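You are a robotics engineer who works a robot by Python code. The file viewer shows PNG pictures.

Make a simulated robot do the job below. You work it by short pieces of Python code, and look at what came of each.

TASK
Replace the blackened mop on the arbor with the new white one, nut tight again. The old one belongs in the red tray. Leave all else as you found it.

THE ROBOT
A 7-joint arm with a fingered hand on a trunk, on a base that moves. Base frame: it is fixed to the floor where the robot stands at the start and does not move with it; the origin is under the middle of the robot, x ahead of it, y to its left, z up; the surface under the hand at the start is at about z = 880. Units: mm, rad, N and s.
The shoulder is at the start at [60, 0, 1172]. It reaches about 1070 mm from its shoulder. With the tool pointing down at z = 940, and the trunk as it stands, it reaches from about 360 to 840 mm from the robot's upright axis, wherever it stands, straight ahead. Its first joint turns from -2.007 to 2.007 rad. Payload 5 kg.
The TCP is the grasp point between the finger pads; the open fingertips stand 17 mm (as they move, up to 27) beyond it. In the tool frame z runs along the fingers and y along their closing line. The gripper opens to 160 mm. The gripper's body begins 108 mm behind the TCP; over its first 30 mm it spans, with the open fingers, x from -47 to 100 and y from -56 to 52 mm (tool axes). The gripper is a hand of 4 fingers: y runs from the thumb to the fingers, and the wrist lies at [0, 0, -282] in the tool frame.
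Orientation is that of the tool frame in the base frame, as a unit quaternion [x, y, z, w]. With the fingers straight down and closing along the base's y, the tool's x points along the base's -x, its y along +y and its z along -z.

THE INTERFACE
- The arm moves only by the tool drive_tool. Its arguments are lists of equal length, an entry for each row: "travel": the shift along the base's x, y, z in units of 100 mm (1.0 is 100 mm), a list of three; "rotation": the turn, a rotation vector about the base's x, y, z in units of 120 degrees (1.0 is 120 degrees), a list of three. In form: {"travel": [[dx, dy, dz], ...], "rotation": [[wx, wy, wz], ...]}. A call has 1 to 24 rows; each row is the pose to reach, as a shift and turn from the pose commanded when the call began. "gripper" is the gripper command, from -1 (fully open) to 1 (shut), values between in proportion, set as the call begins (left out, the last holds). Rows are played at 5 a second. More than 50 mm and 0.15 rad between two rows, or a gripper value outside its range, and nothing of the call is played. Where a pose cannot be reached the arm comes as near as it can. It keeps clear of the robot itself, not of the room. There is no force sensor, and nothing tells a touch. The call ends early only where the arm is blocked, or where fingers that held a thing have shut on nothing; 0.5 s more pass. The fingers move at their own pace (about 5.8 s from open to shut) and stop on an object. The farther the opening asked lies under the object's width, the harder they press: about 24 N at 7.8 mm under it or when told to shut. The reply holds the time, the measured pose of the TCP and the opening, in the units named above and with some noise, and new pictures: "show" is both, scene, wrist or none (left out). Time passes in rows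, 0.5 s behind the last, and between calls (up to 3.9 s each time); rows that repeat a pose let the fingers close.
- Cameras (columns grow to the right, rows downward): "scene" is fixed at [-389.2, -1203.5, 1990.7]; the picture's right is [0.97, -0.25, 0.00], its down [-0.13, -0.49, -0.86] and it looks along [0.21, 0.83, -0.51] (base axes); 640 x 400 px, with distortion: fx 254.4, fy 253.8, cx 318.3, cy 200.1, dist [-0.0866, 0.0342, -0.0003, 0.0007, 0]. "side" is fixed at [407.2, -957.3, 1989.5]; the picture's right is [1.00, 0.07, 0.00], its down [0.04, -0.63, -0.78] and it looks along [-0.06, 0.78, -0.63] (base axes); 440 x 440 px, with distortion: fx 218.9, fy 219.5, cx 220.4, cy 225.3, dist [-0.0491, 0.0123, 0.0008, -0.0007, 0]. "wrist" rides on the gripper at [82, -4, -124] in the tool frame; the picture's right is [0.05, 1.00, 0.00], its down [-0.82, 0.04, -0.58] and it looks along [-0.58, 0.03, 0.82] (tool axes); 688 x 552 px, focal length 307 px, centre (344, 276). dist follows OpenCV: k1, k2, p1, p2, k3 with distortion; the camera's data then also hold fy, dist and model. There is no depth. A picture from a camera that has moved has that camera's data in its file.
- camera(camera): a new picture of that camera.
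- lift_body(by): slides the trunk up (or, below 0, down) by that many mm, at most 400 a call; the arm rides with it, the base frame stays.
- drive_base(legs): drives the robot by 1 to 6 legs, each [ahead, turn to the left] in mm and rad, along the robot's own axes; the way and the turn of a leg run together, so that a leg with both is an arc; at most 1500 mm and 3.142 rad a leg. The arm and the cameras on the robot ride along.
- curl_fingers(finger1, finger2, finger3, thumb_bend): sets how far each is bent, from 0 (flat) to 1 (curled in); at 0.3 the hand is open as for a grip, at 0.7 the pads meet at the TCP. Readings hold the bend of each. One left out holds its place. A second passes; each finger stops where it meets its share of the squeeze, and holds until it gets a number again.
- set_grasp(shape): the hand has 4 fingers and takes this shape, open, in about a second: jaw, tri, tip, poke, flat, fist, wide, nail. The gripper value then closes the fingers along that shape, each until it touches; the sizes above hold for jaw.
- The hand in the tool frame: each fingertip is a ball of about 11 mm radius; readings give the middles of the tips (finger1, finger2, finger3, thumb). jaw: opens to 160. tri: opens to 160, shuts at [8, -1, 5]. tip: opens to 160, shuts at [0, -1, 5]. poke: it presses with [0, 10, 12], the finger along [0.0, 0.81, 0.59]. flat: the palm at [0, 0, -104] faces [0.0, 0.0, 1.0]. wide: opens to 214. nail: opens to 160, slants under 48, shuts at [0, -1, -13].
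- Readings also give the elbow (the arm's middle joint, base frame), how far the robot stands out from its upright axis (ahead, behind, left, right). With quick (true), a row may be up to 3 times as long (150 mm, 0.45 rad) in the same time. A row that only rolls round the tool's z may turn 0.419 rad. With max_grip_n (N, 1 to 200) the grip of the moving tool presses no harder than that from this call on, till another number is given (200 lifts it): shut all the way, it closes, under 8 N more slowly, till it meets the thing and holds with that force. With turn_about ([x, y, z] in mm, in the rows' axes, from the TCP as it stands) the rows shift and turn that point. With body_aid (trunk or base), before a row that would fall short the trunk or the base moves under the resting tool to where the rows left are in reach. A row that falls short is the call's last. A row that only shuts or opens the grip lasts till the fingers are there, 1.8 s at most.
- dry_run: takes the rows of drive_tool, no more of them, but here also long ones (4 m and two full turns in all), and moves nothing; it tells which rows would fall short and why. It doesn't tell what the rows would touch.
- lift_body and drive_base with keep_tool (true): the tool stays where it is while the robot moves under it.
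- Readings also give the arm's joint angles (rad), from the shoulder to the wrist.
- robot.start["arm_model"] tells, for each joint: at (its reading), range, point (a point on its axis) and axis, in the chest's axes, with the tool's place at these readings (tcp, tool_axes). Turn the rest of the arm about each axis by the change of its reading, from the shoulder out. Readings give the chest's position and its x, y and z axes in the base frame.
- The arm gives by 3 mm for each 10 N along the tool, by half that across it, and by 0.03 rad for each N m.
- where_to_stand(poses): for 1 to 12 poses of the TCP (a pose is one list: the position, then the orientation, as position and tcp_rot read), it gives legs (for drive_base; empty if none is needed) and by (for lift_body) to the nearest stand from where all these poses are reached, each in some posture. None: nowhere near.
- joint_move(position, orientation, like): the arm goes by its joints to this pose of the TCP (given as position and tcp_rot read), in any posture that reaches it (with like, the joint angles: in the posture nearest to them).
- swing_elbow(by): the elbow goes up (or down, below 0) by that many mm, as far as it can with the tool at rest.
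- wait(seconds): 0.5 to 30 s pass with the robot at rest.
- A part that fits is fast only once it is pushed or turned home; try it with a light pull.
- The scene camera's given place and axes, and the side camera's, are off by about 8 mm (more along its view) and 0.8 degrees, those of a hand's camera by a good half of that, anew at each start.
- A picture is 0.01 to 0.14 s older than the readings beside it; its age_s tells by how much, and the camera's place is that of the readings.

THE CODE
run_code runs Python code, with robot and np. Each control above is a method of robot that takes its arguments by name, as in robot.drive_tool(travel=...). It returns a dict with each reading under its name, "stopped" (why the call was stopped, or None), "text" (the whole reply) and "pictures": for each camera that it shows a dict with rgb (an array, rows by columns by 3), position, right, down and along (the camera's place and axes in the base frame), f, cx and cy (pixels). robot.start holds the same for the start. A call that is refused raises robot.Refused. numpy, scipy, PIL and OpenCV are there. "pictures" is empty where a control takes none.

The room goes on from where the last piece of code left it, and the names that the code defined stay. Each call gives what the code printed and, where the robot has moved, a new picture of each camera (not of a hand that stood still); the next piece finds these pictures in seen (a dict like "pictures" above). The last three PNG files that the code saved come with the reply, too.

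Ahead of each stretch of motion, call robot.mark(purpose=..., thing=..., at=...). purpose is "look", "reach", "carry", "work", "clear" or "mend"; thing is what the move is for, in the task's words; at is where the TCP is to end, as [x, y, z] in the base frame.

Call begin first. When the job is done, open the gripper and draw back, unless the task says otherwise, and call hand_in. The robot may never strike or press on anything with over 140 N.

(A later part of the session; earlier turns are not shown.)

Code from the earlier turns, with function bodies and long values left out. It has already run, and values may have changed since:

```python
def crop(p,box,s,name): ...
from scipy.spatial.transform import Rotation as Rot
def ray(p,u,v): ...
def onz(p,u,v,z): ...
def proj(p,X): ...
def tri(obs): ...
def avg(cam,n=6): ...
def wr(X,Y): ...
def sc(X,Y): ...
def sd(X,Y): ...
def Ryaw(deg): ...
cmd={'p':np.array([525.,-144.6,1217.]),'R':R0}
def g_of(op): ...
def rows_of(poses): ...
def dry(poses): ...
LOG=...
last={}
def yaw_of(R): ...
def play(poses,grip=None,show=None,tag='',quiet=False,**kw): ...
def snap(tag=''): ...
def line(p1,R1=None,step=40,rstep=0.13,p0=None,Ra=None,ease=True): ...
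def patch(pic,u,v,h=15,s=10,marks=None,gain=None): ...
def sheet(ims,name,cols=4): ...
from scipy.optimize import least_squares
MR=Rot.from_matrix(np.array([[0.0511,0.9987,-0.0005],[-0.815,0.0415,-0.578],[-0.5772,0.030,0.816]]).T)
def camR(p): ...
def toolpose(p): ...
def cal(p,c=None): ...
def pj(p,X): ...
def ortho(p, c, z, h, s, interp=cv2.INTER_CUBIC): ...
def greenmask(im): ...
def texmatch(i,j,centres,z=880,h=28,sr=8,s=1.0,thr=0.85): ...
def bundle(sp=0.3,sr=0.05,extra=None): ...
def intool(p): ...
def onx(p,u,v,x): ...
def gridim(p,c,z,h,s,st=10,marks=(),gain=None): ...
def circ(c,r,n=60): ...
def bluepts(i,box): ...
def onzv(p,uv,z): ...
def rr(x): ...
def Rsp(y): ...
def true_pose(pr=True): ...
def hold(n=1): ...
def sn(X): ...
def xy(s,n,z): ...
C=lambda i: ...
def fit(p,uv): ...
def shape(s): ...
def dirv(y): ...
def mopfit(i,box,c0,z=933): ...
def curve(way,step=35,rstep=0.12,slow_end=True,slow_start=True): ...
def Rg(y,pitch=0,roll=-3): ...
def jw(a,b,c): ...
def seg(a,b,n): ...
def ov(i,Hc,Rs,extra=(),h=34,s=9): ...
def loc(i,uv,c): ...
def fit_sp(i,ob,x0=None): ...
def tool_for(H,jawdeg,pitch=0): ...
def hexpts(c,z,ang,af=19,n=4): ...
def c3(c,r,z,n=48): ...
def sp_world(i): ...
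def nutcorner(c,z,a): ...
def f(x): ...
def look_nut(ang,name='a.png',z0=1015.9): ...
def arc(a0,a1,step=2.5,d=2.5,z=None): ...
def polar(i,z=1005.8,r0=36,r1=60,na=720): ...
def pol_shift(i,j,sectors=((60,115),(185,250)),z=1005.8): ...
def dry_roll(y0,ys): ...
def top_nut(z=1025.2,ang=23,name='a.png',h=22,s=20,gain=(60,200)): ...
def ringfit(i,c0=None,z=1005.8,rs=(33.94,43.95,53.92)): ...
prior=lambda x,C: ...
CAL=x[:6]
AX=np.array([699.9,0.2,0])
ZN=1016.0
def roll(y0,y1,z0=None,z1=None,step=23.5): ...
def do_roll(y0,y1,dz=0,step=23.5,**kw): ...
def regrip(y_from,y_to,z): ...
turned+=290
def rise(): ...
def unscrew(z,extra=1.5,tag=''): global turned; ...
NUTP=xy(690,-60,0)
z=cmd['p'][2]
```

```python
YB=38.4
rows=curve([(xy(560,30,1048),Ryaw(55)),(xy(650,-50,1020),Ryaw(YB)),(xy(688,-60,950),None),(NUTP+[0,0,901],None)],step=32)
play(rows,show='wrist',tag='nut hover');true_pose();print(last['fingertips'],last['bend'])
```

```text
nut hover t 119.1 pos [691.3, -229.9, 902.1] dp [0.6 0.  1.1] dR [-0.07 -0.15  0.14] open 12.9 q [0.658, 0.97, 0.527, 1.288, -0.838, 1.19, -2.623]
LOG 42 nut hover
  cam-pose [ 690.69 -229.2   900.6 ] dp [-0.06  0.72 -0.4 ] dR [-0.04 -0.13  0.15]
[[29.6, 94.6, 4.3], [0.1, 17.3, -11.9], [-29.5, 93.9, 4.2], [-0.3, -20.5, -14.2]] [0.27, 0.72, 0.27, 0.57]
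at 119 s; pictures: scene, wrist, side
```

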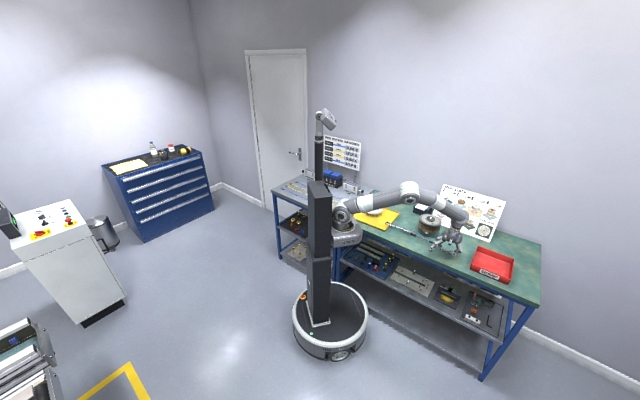

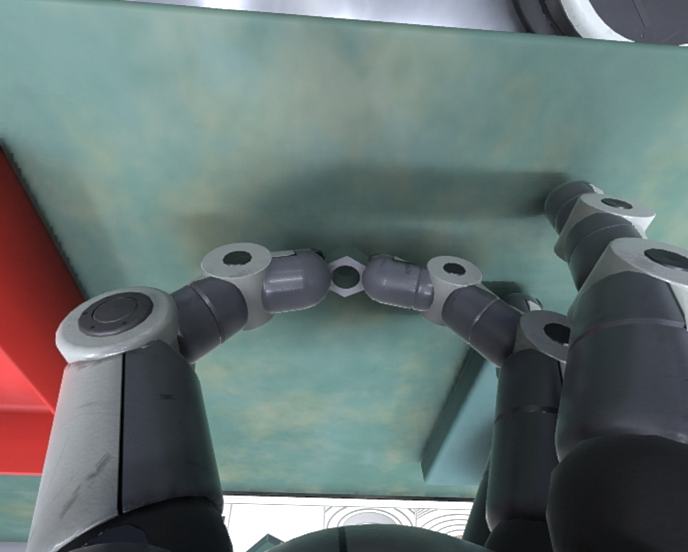

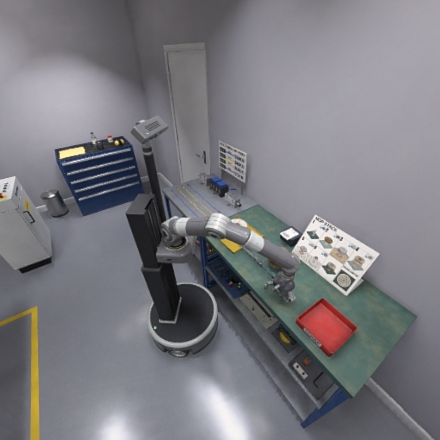

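```python
def curl(**k):
    r=robot.curl_fingers(**k);last.clear();last.update(r);print('curl',r['position'],r['opening'],r['fingertips'],r['bend'],r['stopped'])
curl(finger1=0.0,finger3=0.0);snap('curled')
sheet([patch(L['pic'],344,275,h=70,s=6,marks=[],gain=99) for L in LOG[-2:]],'a.png',2)
```

```text
curl [691.2, -229.7, 902.6] 123.5 [[29.4, 115.6, -8.4], [0.1, 17.3, -11.9], [-30.0, 114.0, -7.0], [-0.3, -20.5, -14.2]] [0.1, 0.72, 0.11, 0.57] None
LOG 43 curled
at 120 s; pictures: scene, wrist, side, a.png
```

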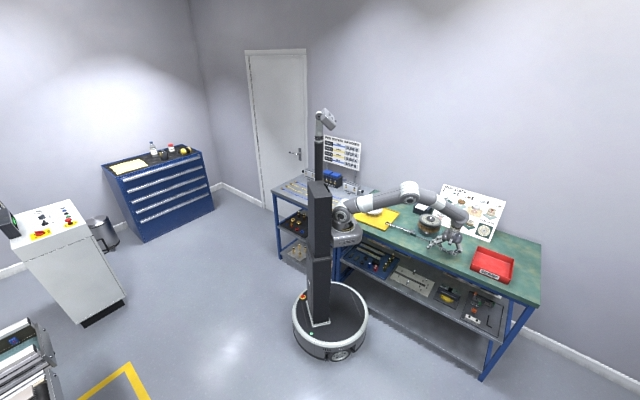

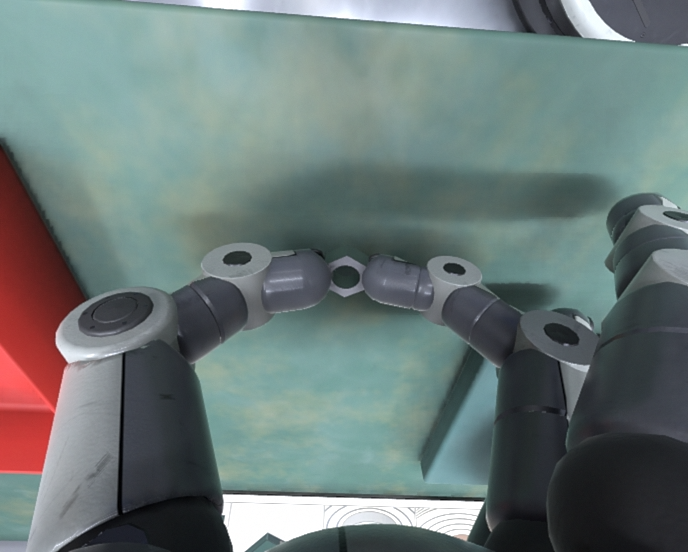

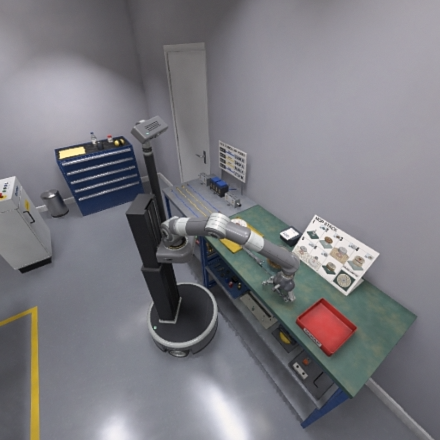

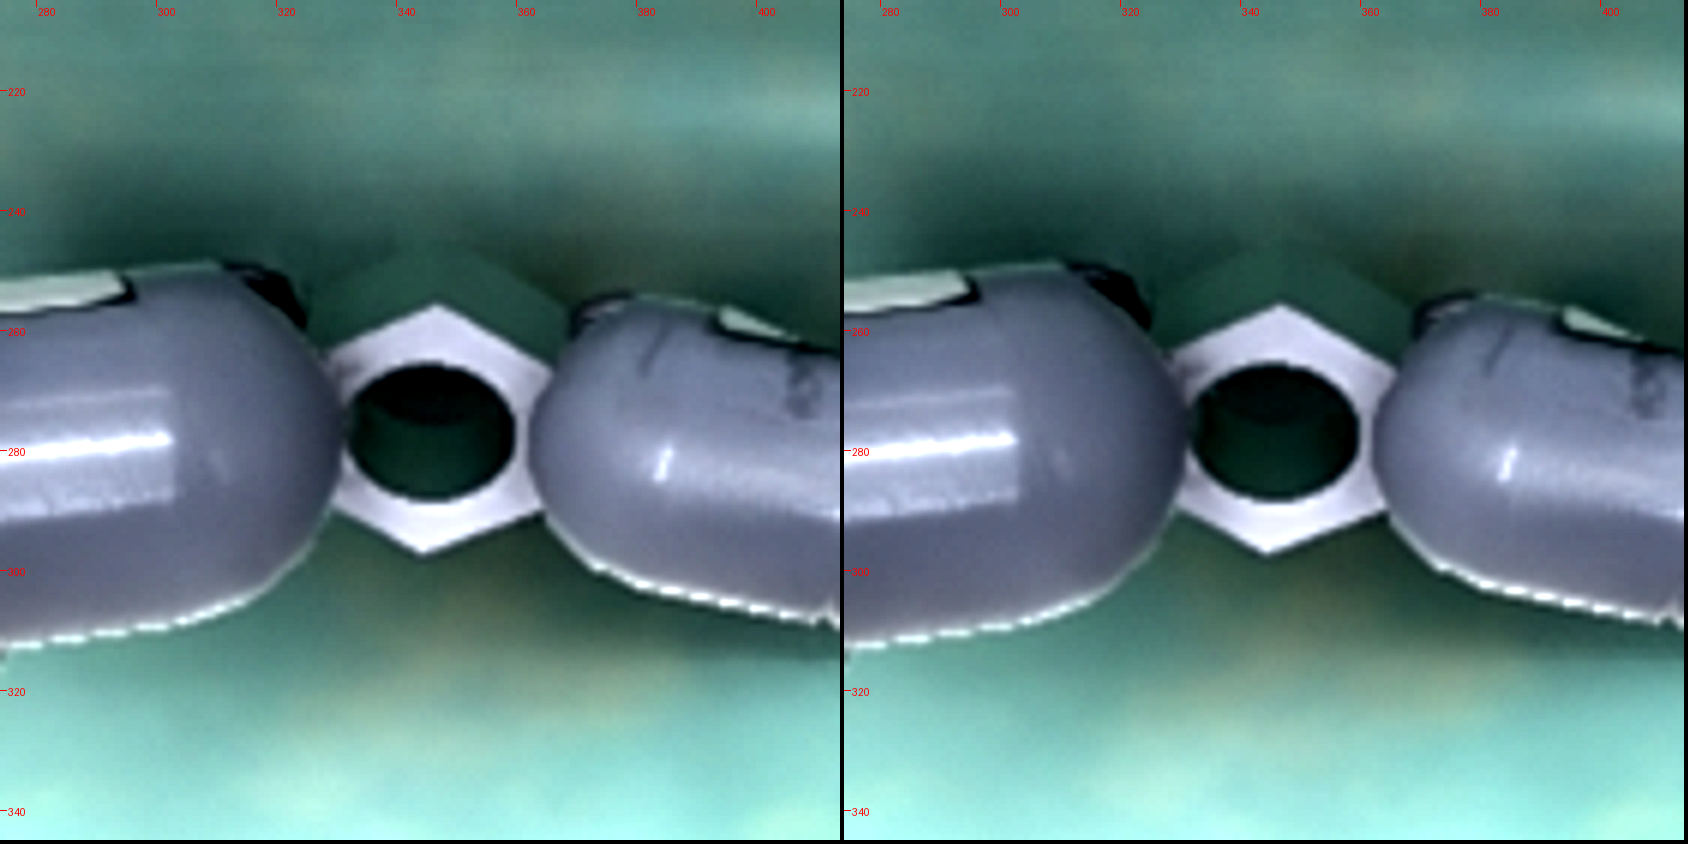

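```python
play([(NUTP+[0,0,z],cmd['R']) for z in(896,890,885,882,880.8)],tag='nut down');true_pose();print(last['fingertips'])
robot.mark(purpose='clear',thing='nut',at=(NUTP+[0,0,920]).tolist())
play(hold(),grip=g_of(32),show='wrist',tag='nut released');true_pose();print(last['fingertips'])
robot.mark(purpose='reach',thing='flange washer',at=(AX+[0,0,1010]).tolist())
rows=curve([(xy(690,-60,930),None),(xy(660,-45,1030),None),(xy(580,30,1062),None),(AX+[0,0,1050],None)],step=35)
play(rows,grip=g_of(68),show='wrist',tag='over flange');true_pose();print(last['fingertips'],last['bend'])
sheet([patch(LOG[-2]['pic'],344,275,h=70,s=6,marks=[],gain=99),patch(LOG[-1]['pic'],344,260,h=140,s=3,marks=[])],'a.png',2)
```

```text
nut down t 121.3 pos [691.7, -229.1, 880.8] dp [1.  0.8 0. ] dR [-0.07 -0.15  0.14] open 125.9 q [0.653, 1.002, 0.518, 1.286, -0.84, 1.155, -2.606]
  cam-pose [ 690.74 -231.07  880.58] dp [-0.01 -1.15 -0.22] dR [-0.03 -0.1   0.15]
[[29.9, 118.2, -10.6], [0.1, 17.3, -11.9], [-30.3, 118.1, -9.4], [-0.3, -20.5, -14.2]]
nut released t 122.6 pos [691.7, -229.1, 881.0] dp [1.  0.8 0.2] dR [-0.07 -0.15  0.14] open 30.4 q [0.653, 1.0, 0.518, 1.286, -0.84, 1.155, -2.606]
LOG 44 nut released
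  cam-pose [ 690.79 -231.08  880.7 ] dp [ 0.04 -1.16 -0.1 ] dR [-0.03 -0.13  0.15]
[[29.9, 124.6, -14.4], [0.0, 25.7, -11.0], [-29.9, 125.2, -15.5], [0.1, -28.7, -14.1]]
over flange t 125.6 pos [700.3, 0.3, 1049.6] dp [ 0.4  0.1 -0.4] dR [-0.04  0.11  0.03] open 67.1 q [0.375, 0.724, 0.606, 1.344, -0.826, 1.424, -2.388]
LOG 45 over flange
  cam-pose [ 700.57    0.67 1049.75] dp [ 0.67  0.47 -0.25] dR [-0.25  0.11  0.18]
[[29.9, 124.6, -14.4], [-0.5, 44.7, 3.2], [-30.0, 123.7, -14.7], [0.0, -47.4, 0.8]] [0.01, 0.54, 0.02, 0.5]
at 126 s; pictures: scene, wrist, side, a.png
```

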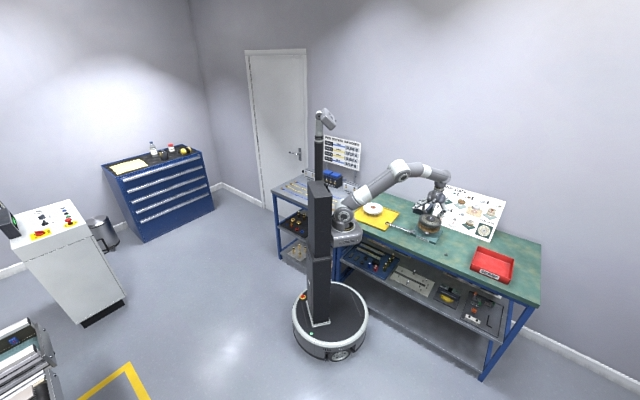

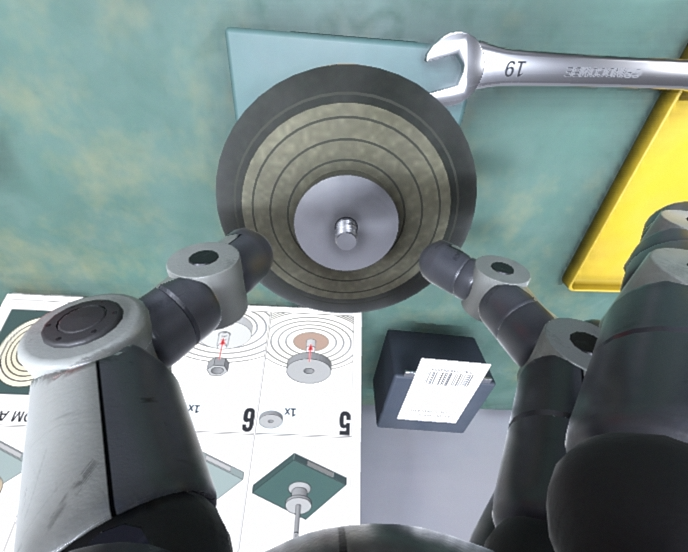

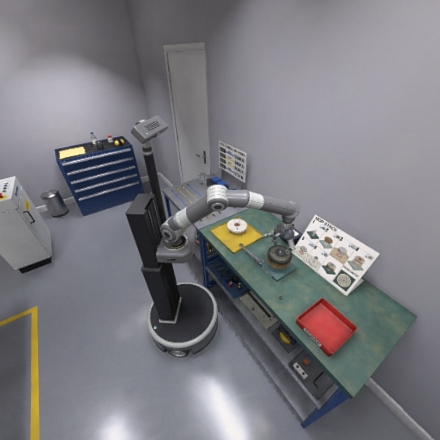

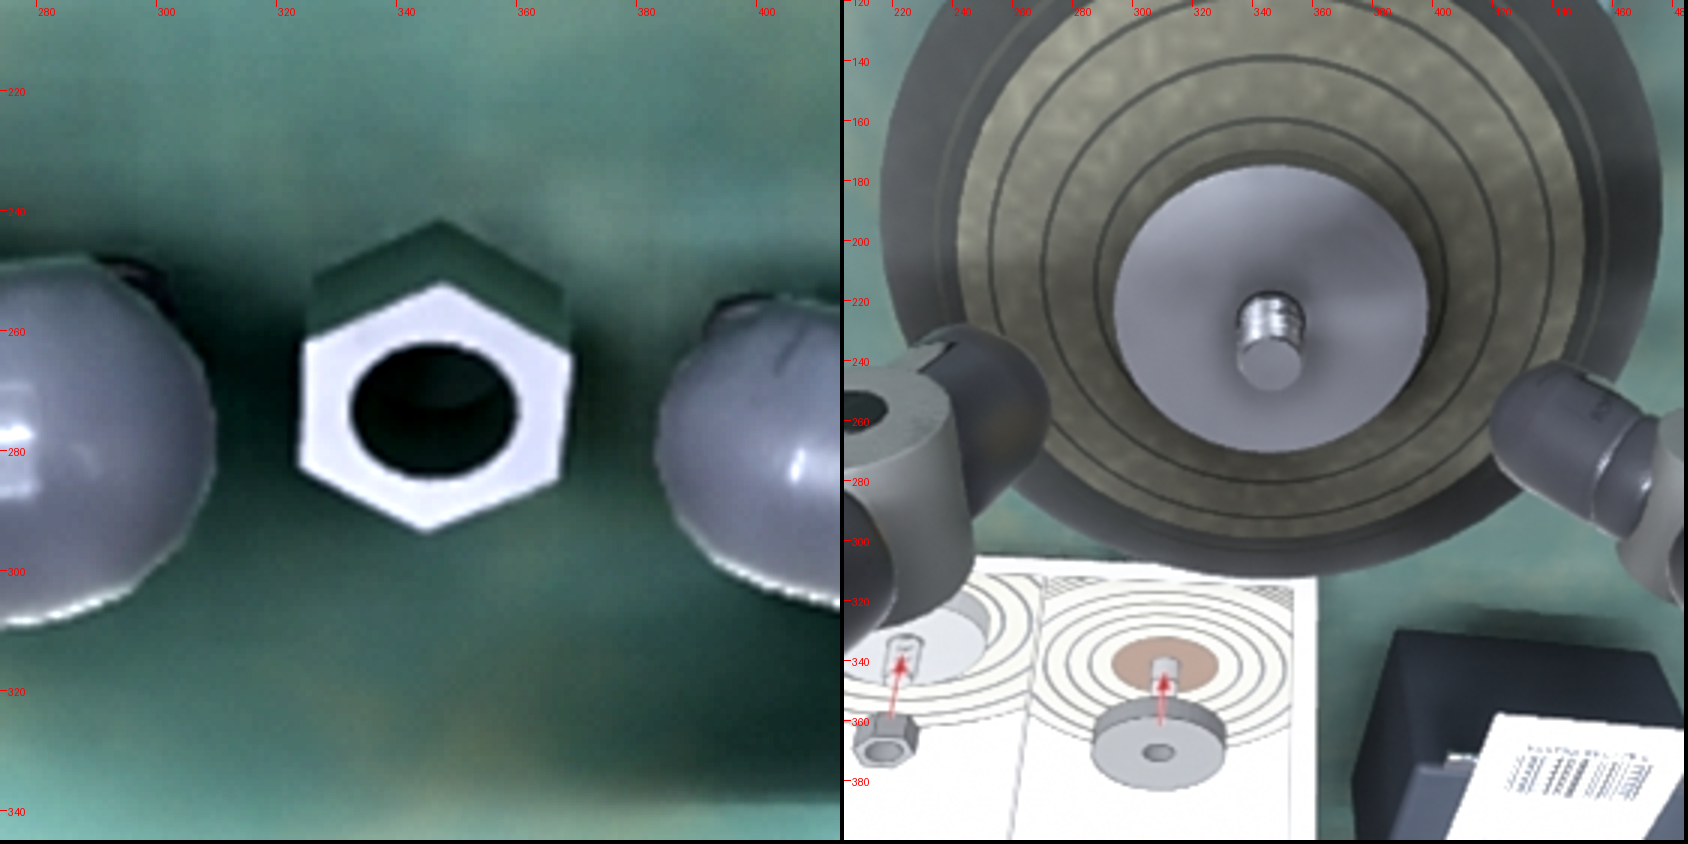

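```python
RF=Ryaw(YB)*Rot.from_euler('x',-1.5,degrees=True)
GF=AX+1.2*dirv(YB+90)+[-.5,-.3,0]
play([(GF+[0,0,z],RF) for z in(1045,1037,1030,1026,1025)],grip=g_of(64),show='wrist',tag='at flange');true_pose();print(last['fingertips'],last['bend'])
patch(LOG[-1]['pic'],344,260,h=140,s=4,marks=[]).save('a.png')
p=C(44);V=np.array([(347.8,251.8),(369.3,264),(367,284.8),(345,293.8),(323.7,282.6),(325,262)])
s=least_squares(lambda x:np.concatenate([pj(p,nutcorner(x,x[2],x[3]-60*k))-V[k] for k in range(6)]),[691,-231,891,218]);print('nut on bench',s.x,np.abs(s.fun).max());NUTB=s.x
```

```text
at flange t 126.8 pos [700.7, 0.3, 1026.2] dp [ 2.  -0.5  1.2] dR [ 0.01 -0.15  0.03] open 63.5 q [0.384, 0.759, 0.606, 1.353, -0.81, 1.386, -2.379]
LOG 46 at flange
  cam-pose [ 699.93    0.67 1026.5 ] dp [ 1.28 -0.17  1.5 ] dR [-0.07 -0.11  0.04]
[[29.5, 124.3, -15.5], [-0.1, 41.9, -0.1], [-30.0, 123.7, -14.7], [-0.1, -44.0, -2.3]] [0.02, 0.55, 0.02, 0.45]
nut on bench [ 690.61 -232.95  894.61  218.4 ] 0.4413186862112184
at 127 s; pictures: scene, wrist, side, a.png
```

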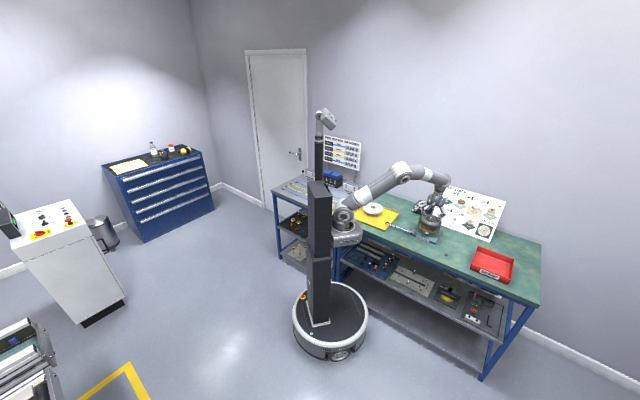

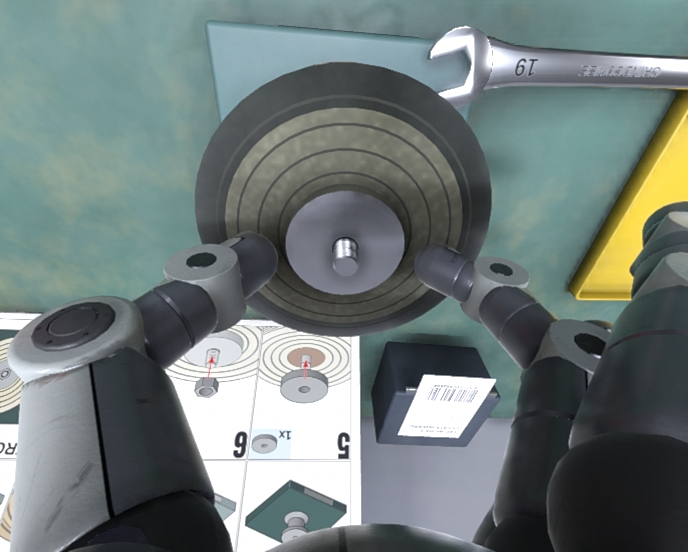

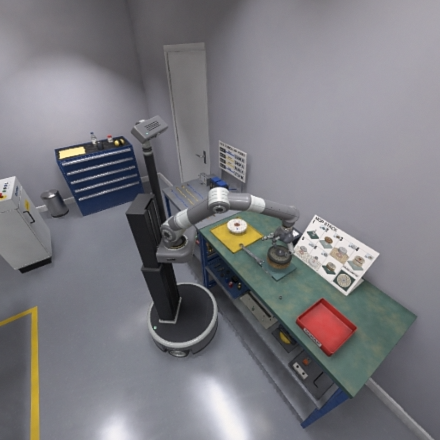

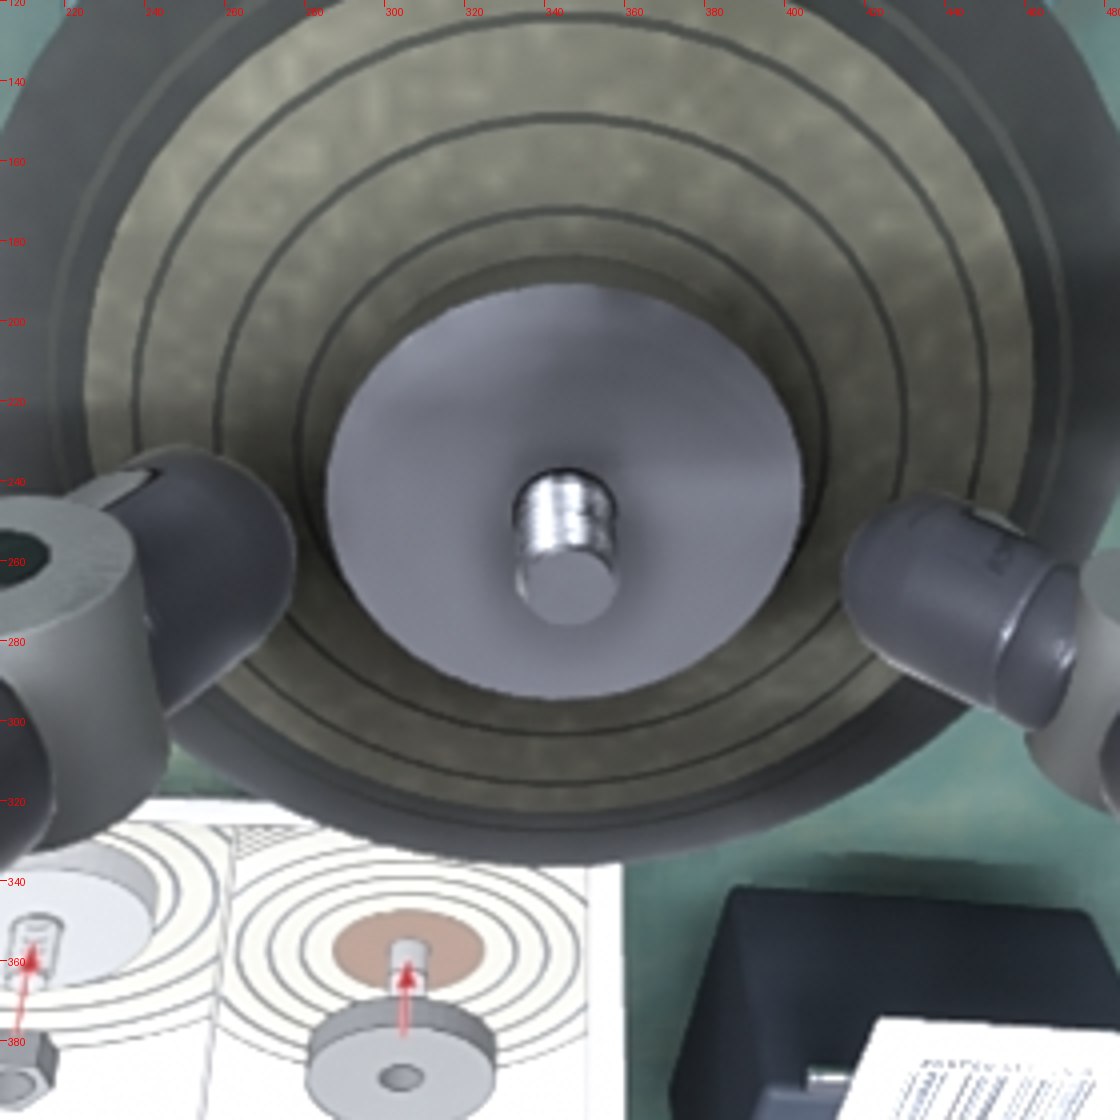

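```python
GF=GF+[-.5,0,0]
play([(GF+[0,0,z],RF) for z in(1021,1017,1014)],grip=g_of(60.5),tag='seat');true_pose();print(last['fingertips'])
play([(GF+[0,0,z],RF) for z in(1011,1010,1010,1010)],grip=1,max_grip_n=20,show='wrist',tag='flange grip');true_pose();print(last['fingertips'])
robot.mark(purpose='carry',thing='flange washer',at=xy(500,-72,886).tolist())
play([(GF+[0,0,z],RF) for z in(1014,1019)],show='wrist',tag='flange lift');true_pose();print(last['fingertips'])
sheet([patch(L['pic'],344,260,h=140,s=3,marks=[]) for L in LOG[-2:]],'a.png',2)
```

```text
seat t 127.9 pos [698.9, 0.4, 1015.7] dp [ 0.7 -0.4  1.7] dR [-0.1  -0.19  0.03] open 59.9 q [0.384, 0.768, 0.604, 1.367, -0.808, 1.358, -2.363]
  cam-pose [ 699.22   -0.76 1014.98] dp [ 1.07 -1.6   0.98] dR [-0.12 -0.14  0.23]
[[29.0, 122.7, -13.9], [0.4, 40.9, -1.6], [-31.1, 123.5, -13.7], [0.4, -41.1, -5.8]]
flange grip t 129.2 pos [699.2, 0.4, 1011.7] dp [ 1.  -0.4  1.7] dR [ 0.01 -0.15  0.03] open 50.0 q [0.384, 0.775, 0.602, 1.368, -0.806, 1.351, -2.36]
LOG 47 flange grip
  cam-pose [ 700.33    0.85 1010.49] dp [2.17 0.01 0.49] dR [-0.16 -0.19  0.13]
[[30.5, 118.3, -9.3], [-0.1, 33.9, -11.3], [-29.9, 113.6, -6.3], [-0.4, -38.3, -9.8]]
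flange lift t 130.1 pos [699.5, 1.0, 1018.9] dp [ 1.3  0.2 -0.1] dR [ 0.01 -0.15  0.03] open 46.0 q [0.384, 0.764, 0.604, 1.361, -0.806, 1.368, -2.37]
LOG 48 flange lift
  cam-pose [ 700.      1.43 1018.36] dp [ 1.84  0.59 -0.64] dR [-0.11 -0.11  0.09]
[[30.0, 115.7, -8.2], [0.6, 33.2, -11.6], [-29.9, 113.6, -6.3], [-0.1, -38.4, -10.6]]
at 130 s; pictures: scene, wrist, side, a.png
```

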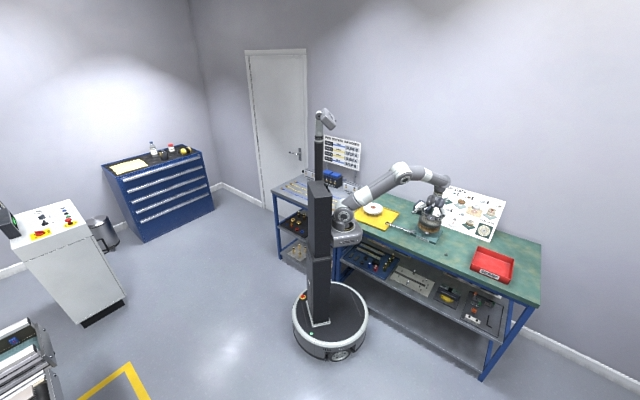

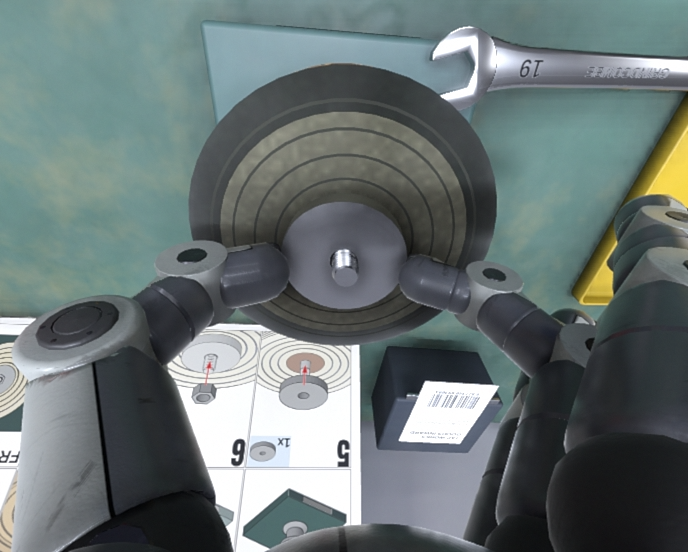

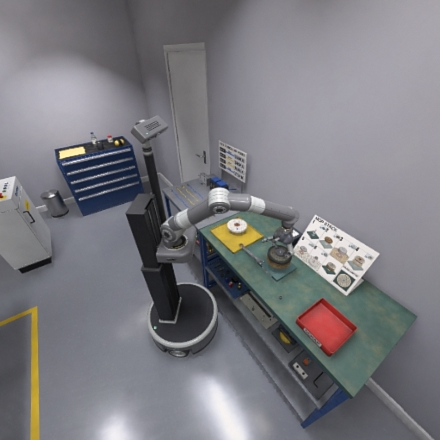

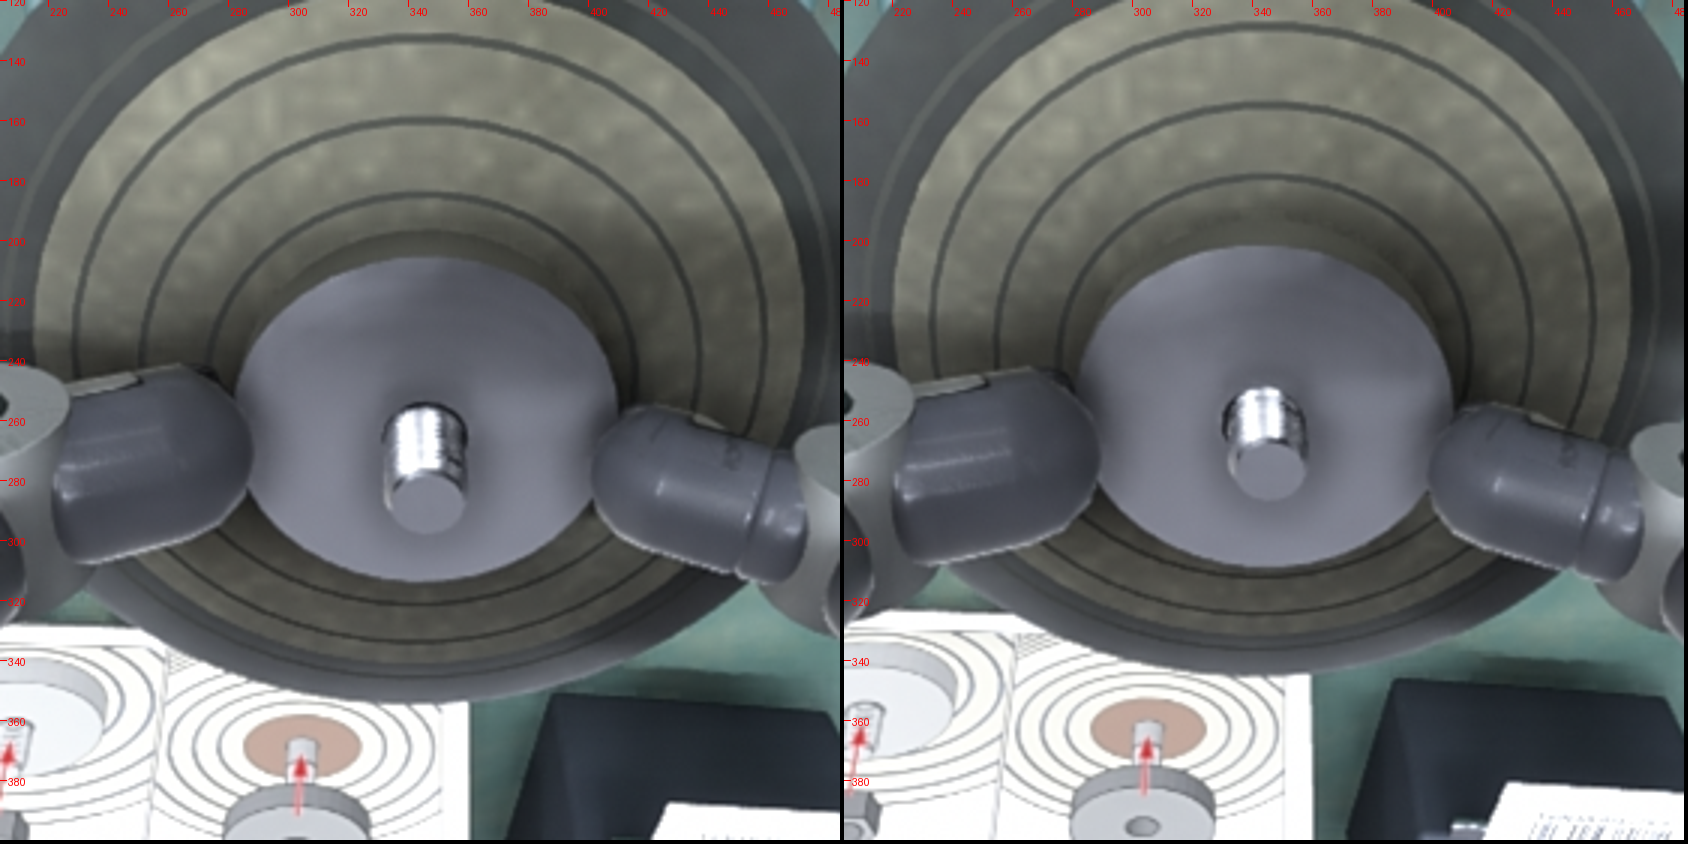

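```python
CAL=CAL.copy();CAL[:3]+=MR.inv().apply([0,0,2.6]);print(CAL)
ZM=1004.4;ZF=1014.0;ZS=1030.2
robot.mark(purpose='mend',thing='flange washer',at=(GF+[0,0,1009]).tolist())
play([(GF+[0,0,z],RF) for z in(1016,1014)],tag='set back')
play(hold(),grip=g_of(63.5),tag='open');true_pose();print(last['fingertips'])
play([(GF+[0,0,z],RF) for z in(1011.5,1009.5)],grip=g_of(60),tag='seat');true_pose();print(last['fingertips'])
play([(GF+[0,0,z],RF) for z in(1007.5,1007,1007,1007)],grip=1,show='wrist',tag='flange grip');true_pose();print(last['fingertips'])
robot.mark(purpose='carry',thing='flange washer',at=xy(500,-72,886).tolist())
play([(GF+[0,0,z],RF) for z in(1012,1017)],show='wrist',tag='flange lift');true_pose();print(last['fingertips'])
sheet([patch(L['pic'],344,260,h=140,s=3,marks=[]) for L in LOG[-2:]],'a.png',2)
```

```text
[-2.59  1.54  6.07 -0.    0.07 -0.13]
set back t 131.0 pos [699.0, 1.3, 1016.6] dp [0.8 0.5 2.6] dR [-0.1  -0.19  0.03] open 50.3 q [0.384, 0.768, 0.602, 1.368, -0.806, 1.358, -2.363]
open t 132.7 pos [699.2, 0.6, 1017.1] dp [ 1.  -0.2  3.1] dR [ 0.23 -0.08  0.03] open 64.5 q [0.384, 0.77, 0.604, 1.36, -0.805, 1.367, -2.37]
  cam-pose [ 699.3     1.65 1018.1 ] dp [1.15 0.81 4.1 ] dR [ 0.15 -0.1   0.16]
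[[30.1, 122.0, -12.5], [-0.4, 50.1, 1.6], [-30.2, 124.0, -15.2], [0.0, -43.1, -2.9]]
seat t 133.6 pos [699.2, 0.5, 1014.3] dp [ 1.  -0.3  4.8] dR [-0.38 -0.42  0.14] open 60.8 q [0.38, 0.766, 0.6, 1.372, -0.808, 1.347, -2.356]
  cam-pose [ 700.27    1.7  1014.8 ] dp [2.12 0.86 5.3 ] dR [-0.43 -0.55  0.16]
[[29.9, 108.2, -0.7], [-0.4, 35.9, -1.1], [-30.3, 110.2, -5.5], [-0.4, -40.3, -4.7]]
flange grip t 134.9 pos [699.8, 0.5, 1012.0] dp [ 1.6 -0.3  5. ] dR [-0.24 -0.49  0.13] open 58.3 q [0.382, 0.768, 0.6, 1.374, -0.808, 1.344, -2.354]
LOG 49 flange grip
  cam-pose [ 699.99    0.48 1012.59] dp [ 1.83 -0.36  5.59] dR [-0.37 -0.58  0.2 ]
[[30.0, 102.3, 1.1], [-0.1, 35.7, -3.0], [-30.5, 97.3, 3.4], [0.2, -38.8, -6.5]]
flange lift t 135.8 pos [700.3, 0.7, 1017.1] dp [ 2.1 -0.1  0.1] dR [-0.03 -0.05  0.14] open 56.3 q [0.382, 0.764, 0.6, 1.363, -0.805, 1.365, -2.37]
LOG 50 flange lift
  cam-pose [ 698.68    0.55 1018.1 ] dp [ 0.52 -0.29  1.1 ] dR [-0.04 -0.18  0.16]
[[29.5, 99.6, 2.1], [0.3, 30.4, -4.7], [-30.4, 99.2, 1.8], [-0.2, -35.7, -8.2]]
at 136 s; pictures: scene, wrist, side, a.png
```

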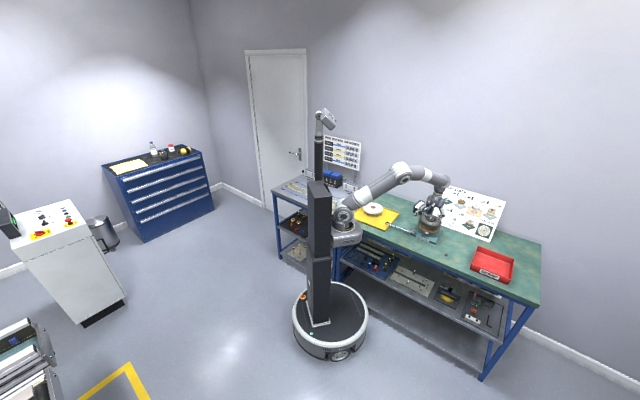

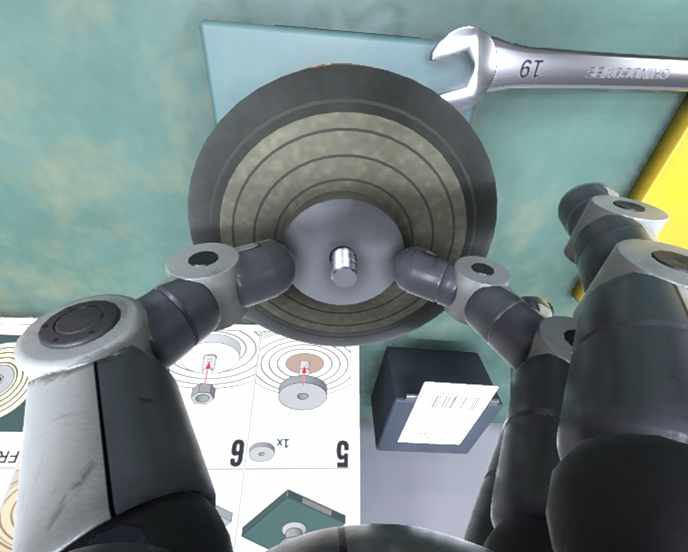

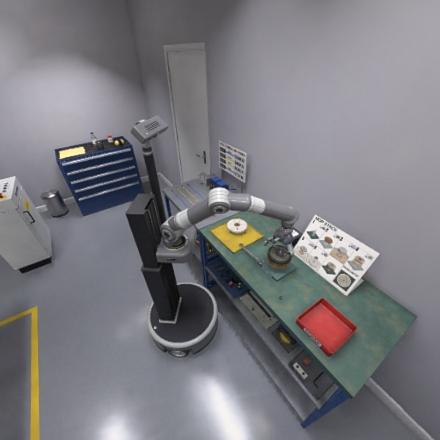

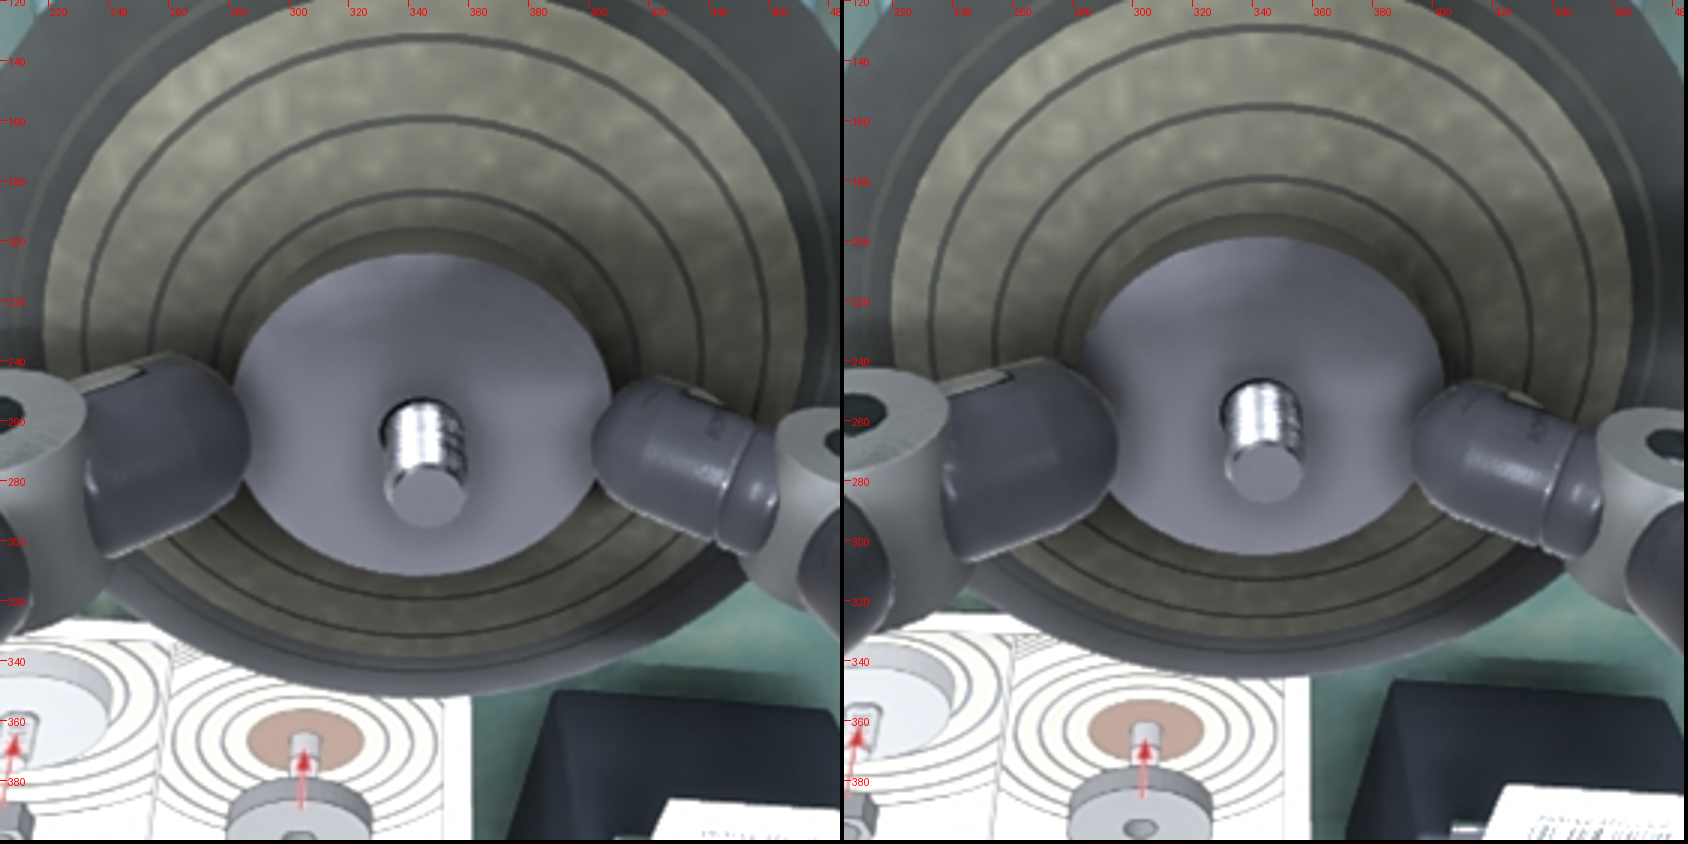

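```python
play([(GF+[0,0,z],RF) for z in(1019,1021,1023)],show='wrist',tag='flange lift2');true_pose();print(last['fingertips'])
sheet([patch(L['pic'],344,260,h=90,s=5,marks=[],gain=99) for L in LOG[-2:]],'a.png',2)
```

```text
flange lift2 t 136.9 pos [697.9, 0.2, 1022.1] dp [-0.3 -0.6 -0.9] dR [ 0.01 -0.16  0.14] open 54.0 q [0.384, 0.759, 0.602, 1.361, -0.805, 1.375, -2.375]
LOG 51 flange lift2
  cam-pose [ 698.4     0.24 1021.96] dp [ 0.24 -0.61 -1.04] dR [-0.05 -0.05  0.16]
[[29.6, 97.0, 4.0], [-0.7, 32.9, -6.4], [-30.3, 95.9, 4.2], [0.3, -35.8, -10.1]]
at 137 s; pictures: scene, wrist, side, a.png
```

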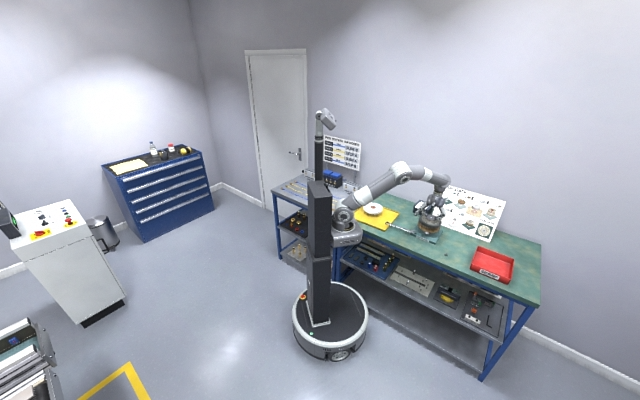

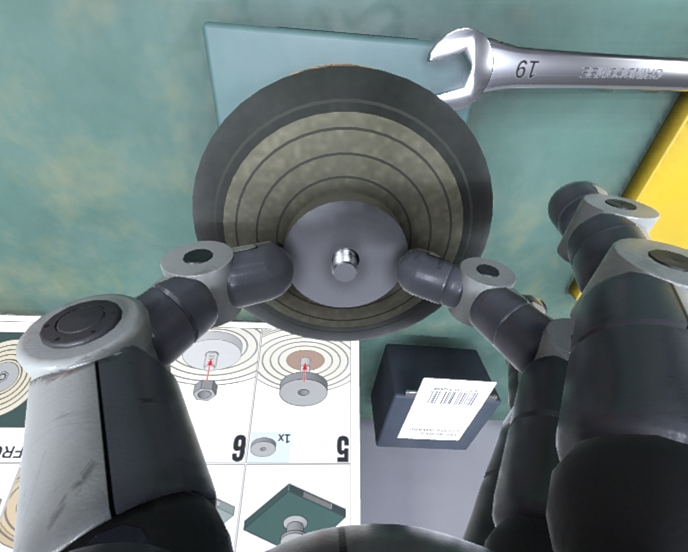

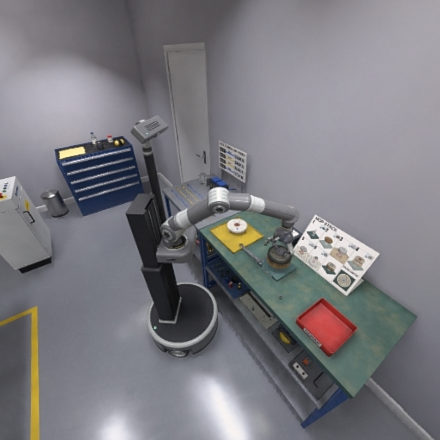

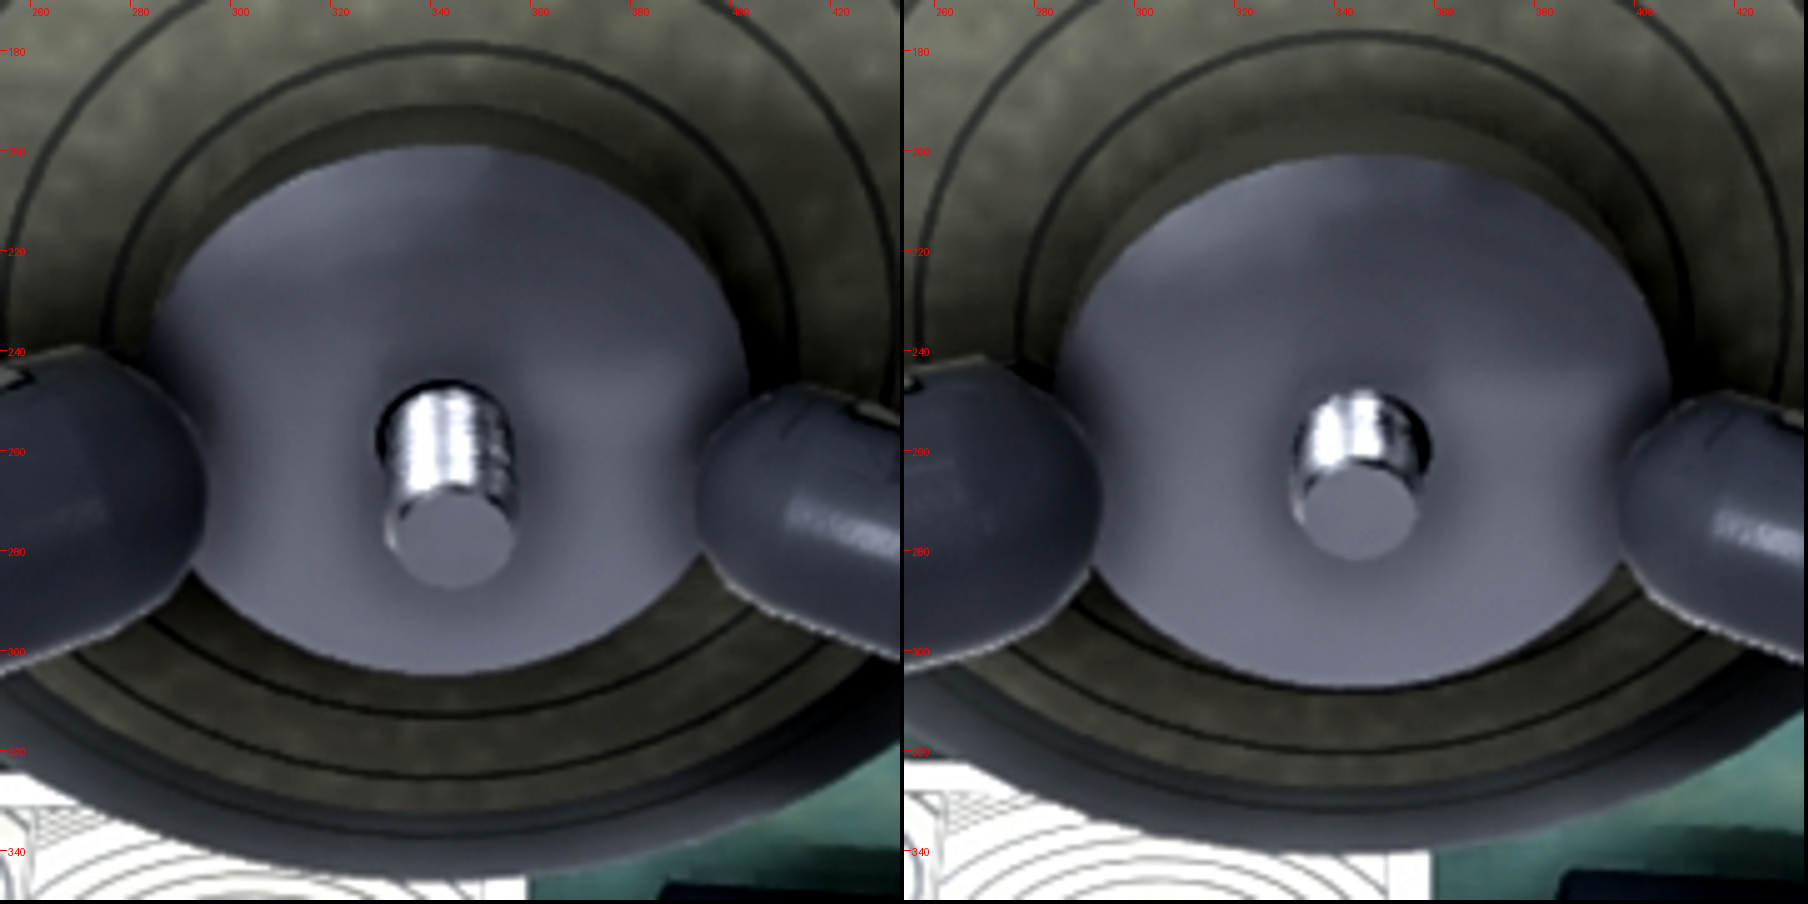

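```python
CAL[:3]-=MR.inv().apply([0,0,1.1]);ZM=1005.5;ZF=1015.1;ZS=1031.3
print('nut',onz(C(44),346.5,273.3,890.6))
robot.mark(purpose='carry',thing='flange washer',at=(NUTP+[0,0,899]).tolist())
play([(GF+[0.3,-0.3,z],RF) for z in(1026,1031,1036,1041,1046,1049)],show='wrist',tag='flange off');true_pose();print(last['fingertips'])
def circle_pose(i,pts,R,x0):
    q=intool(LOG[i]['pic']);pts=np.array(pts,float)
    def f(x): return np.linalg.norm(onzv(q,pts,x[2])[:,:2]-x[:2],axis=1)-R
    return least_squares(f,x0).x
sheet([patch(L['pic'],344,260,h=90,s=5,marks=[],gain=99) for L in LOG[-2:]],'a.png',2)
```

```text
nut [ 691.7  -231.83  890.6 ]
flange off t 138.4 pos [699.2, 0.2, 1049.1] dp [ 0.7 -0.3  0.1] dR [ 0.01 -0.16  0.14] open 54.0 q [0.38, 0.733, 0.604, 1.33, -0.806, 1.436, -2.412]
LOG 52 flange off
  cam-pose [ 699.95   -0.31 1049.52] dp [ 1.5  -0.85  0.52] dR [-0.16 -0.21  0.16]
[[30.5, 95.6, 4.4], [-0.7, 32.9, -6.4], [-29.9, 94.6, 5.3], [0.3, -35.8, -10.1]]
at 138 s; pictures: scene, wrist, side, a.png
```

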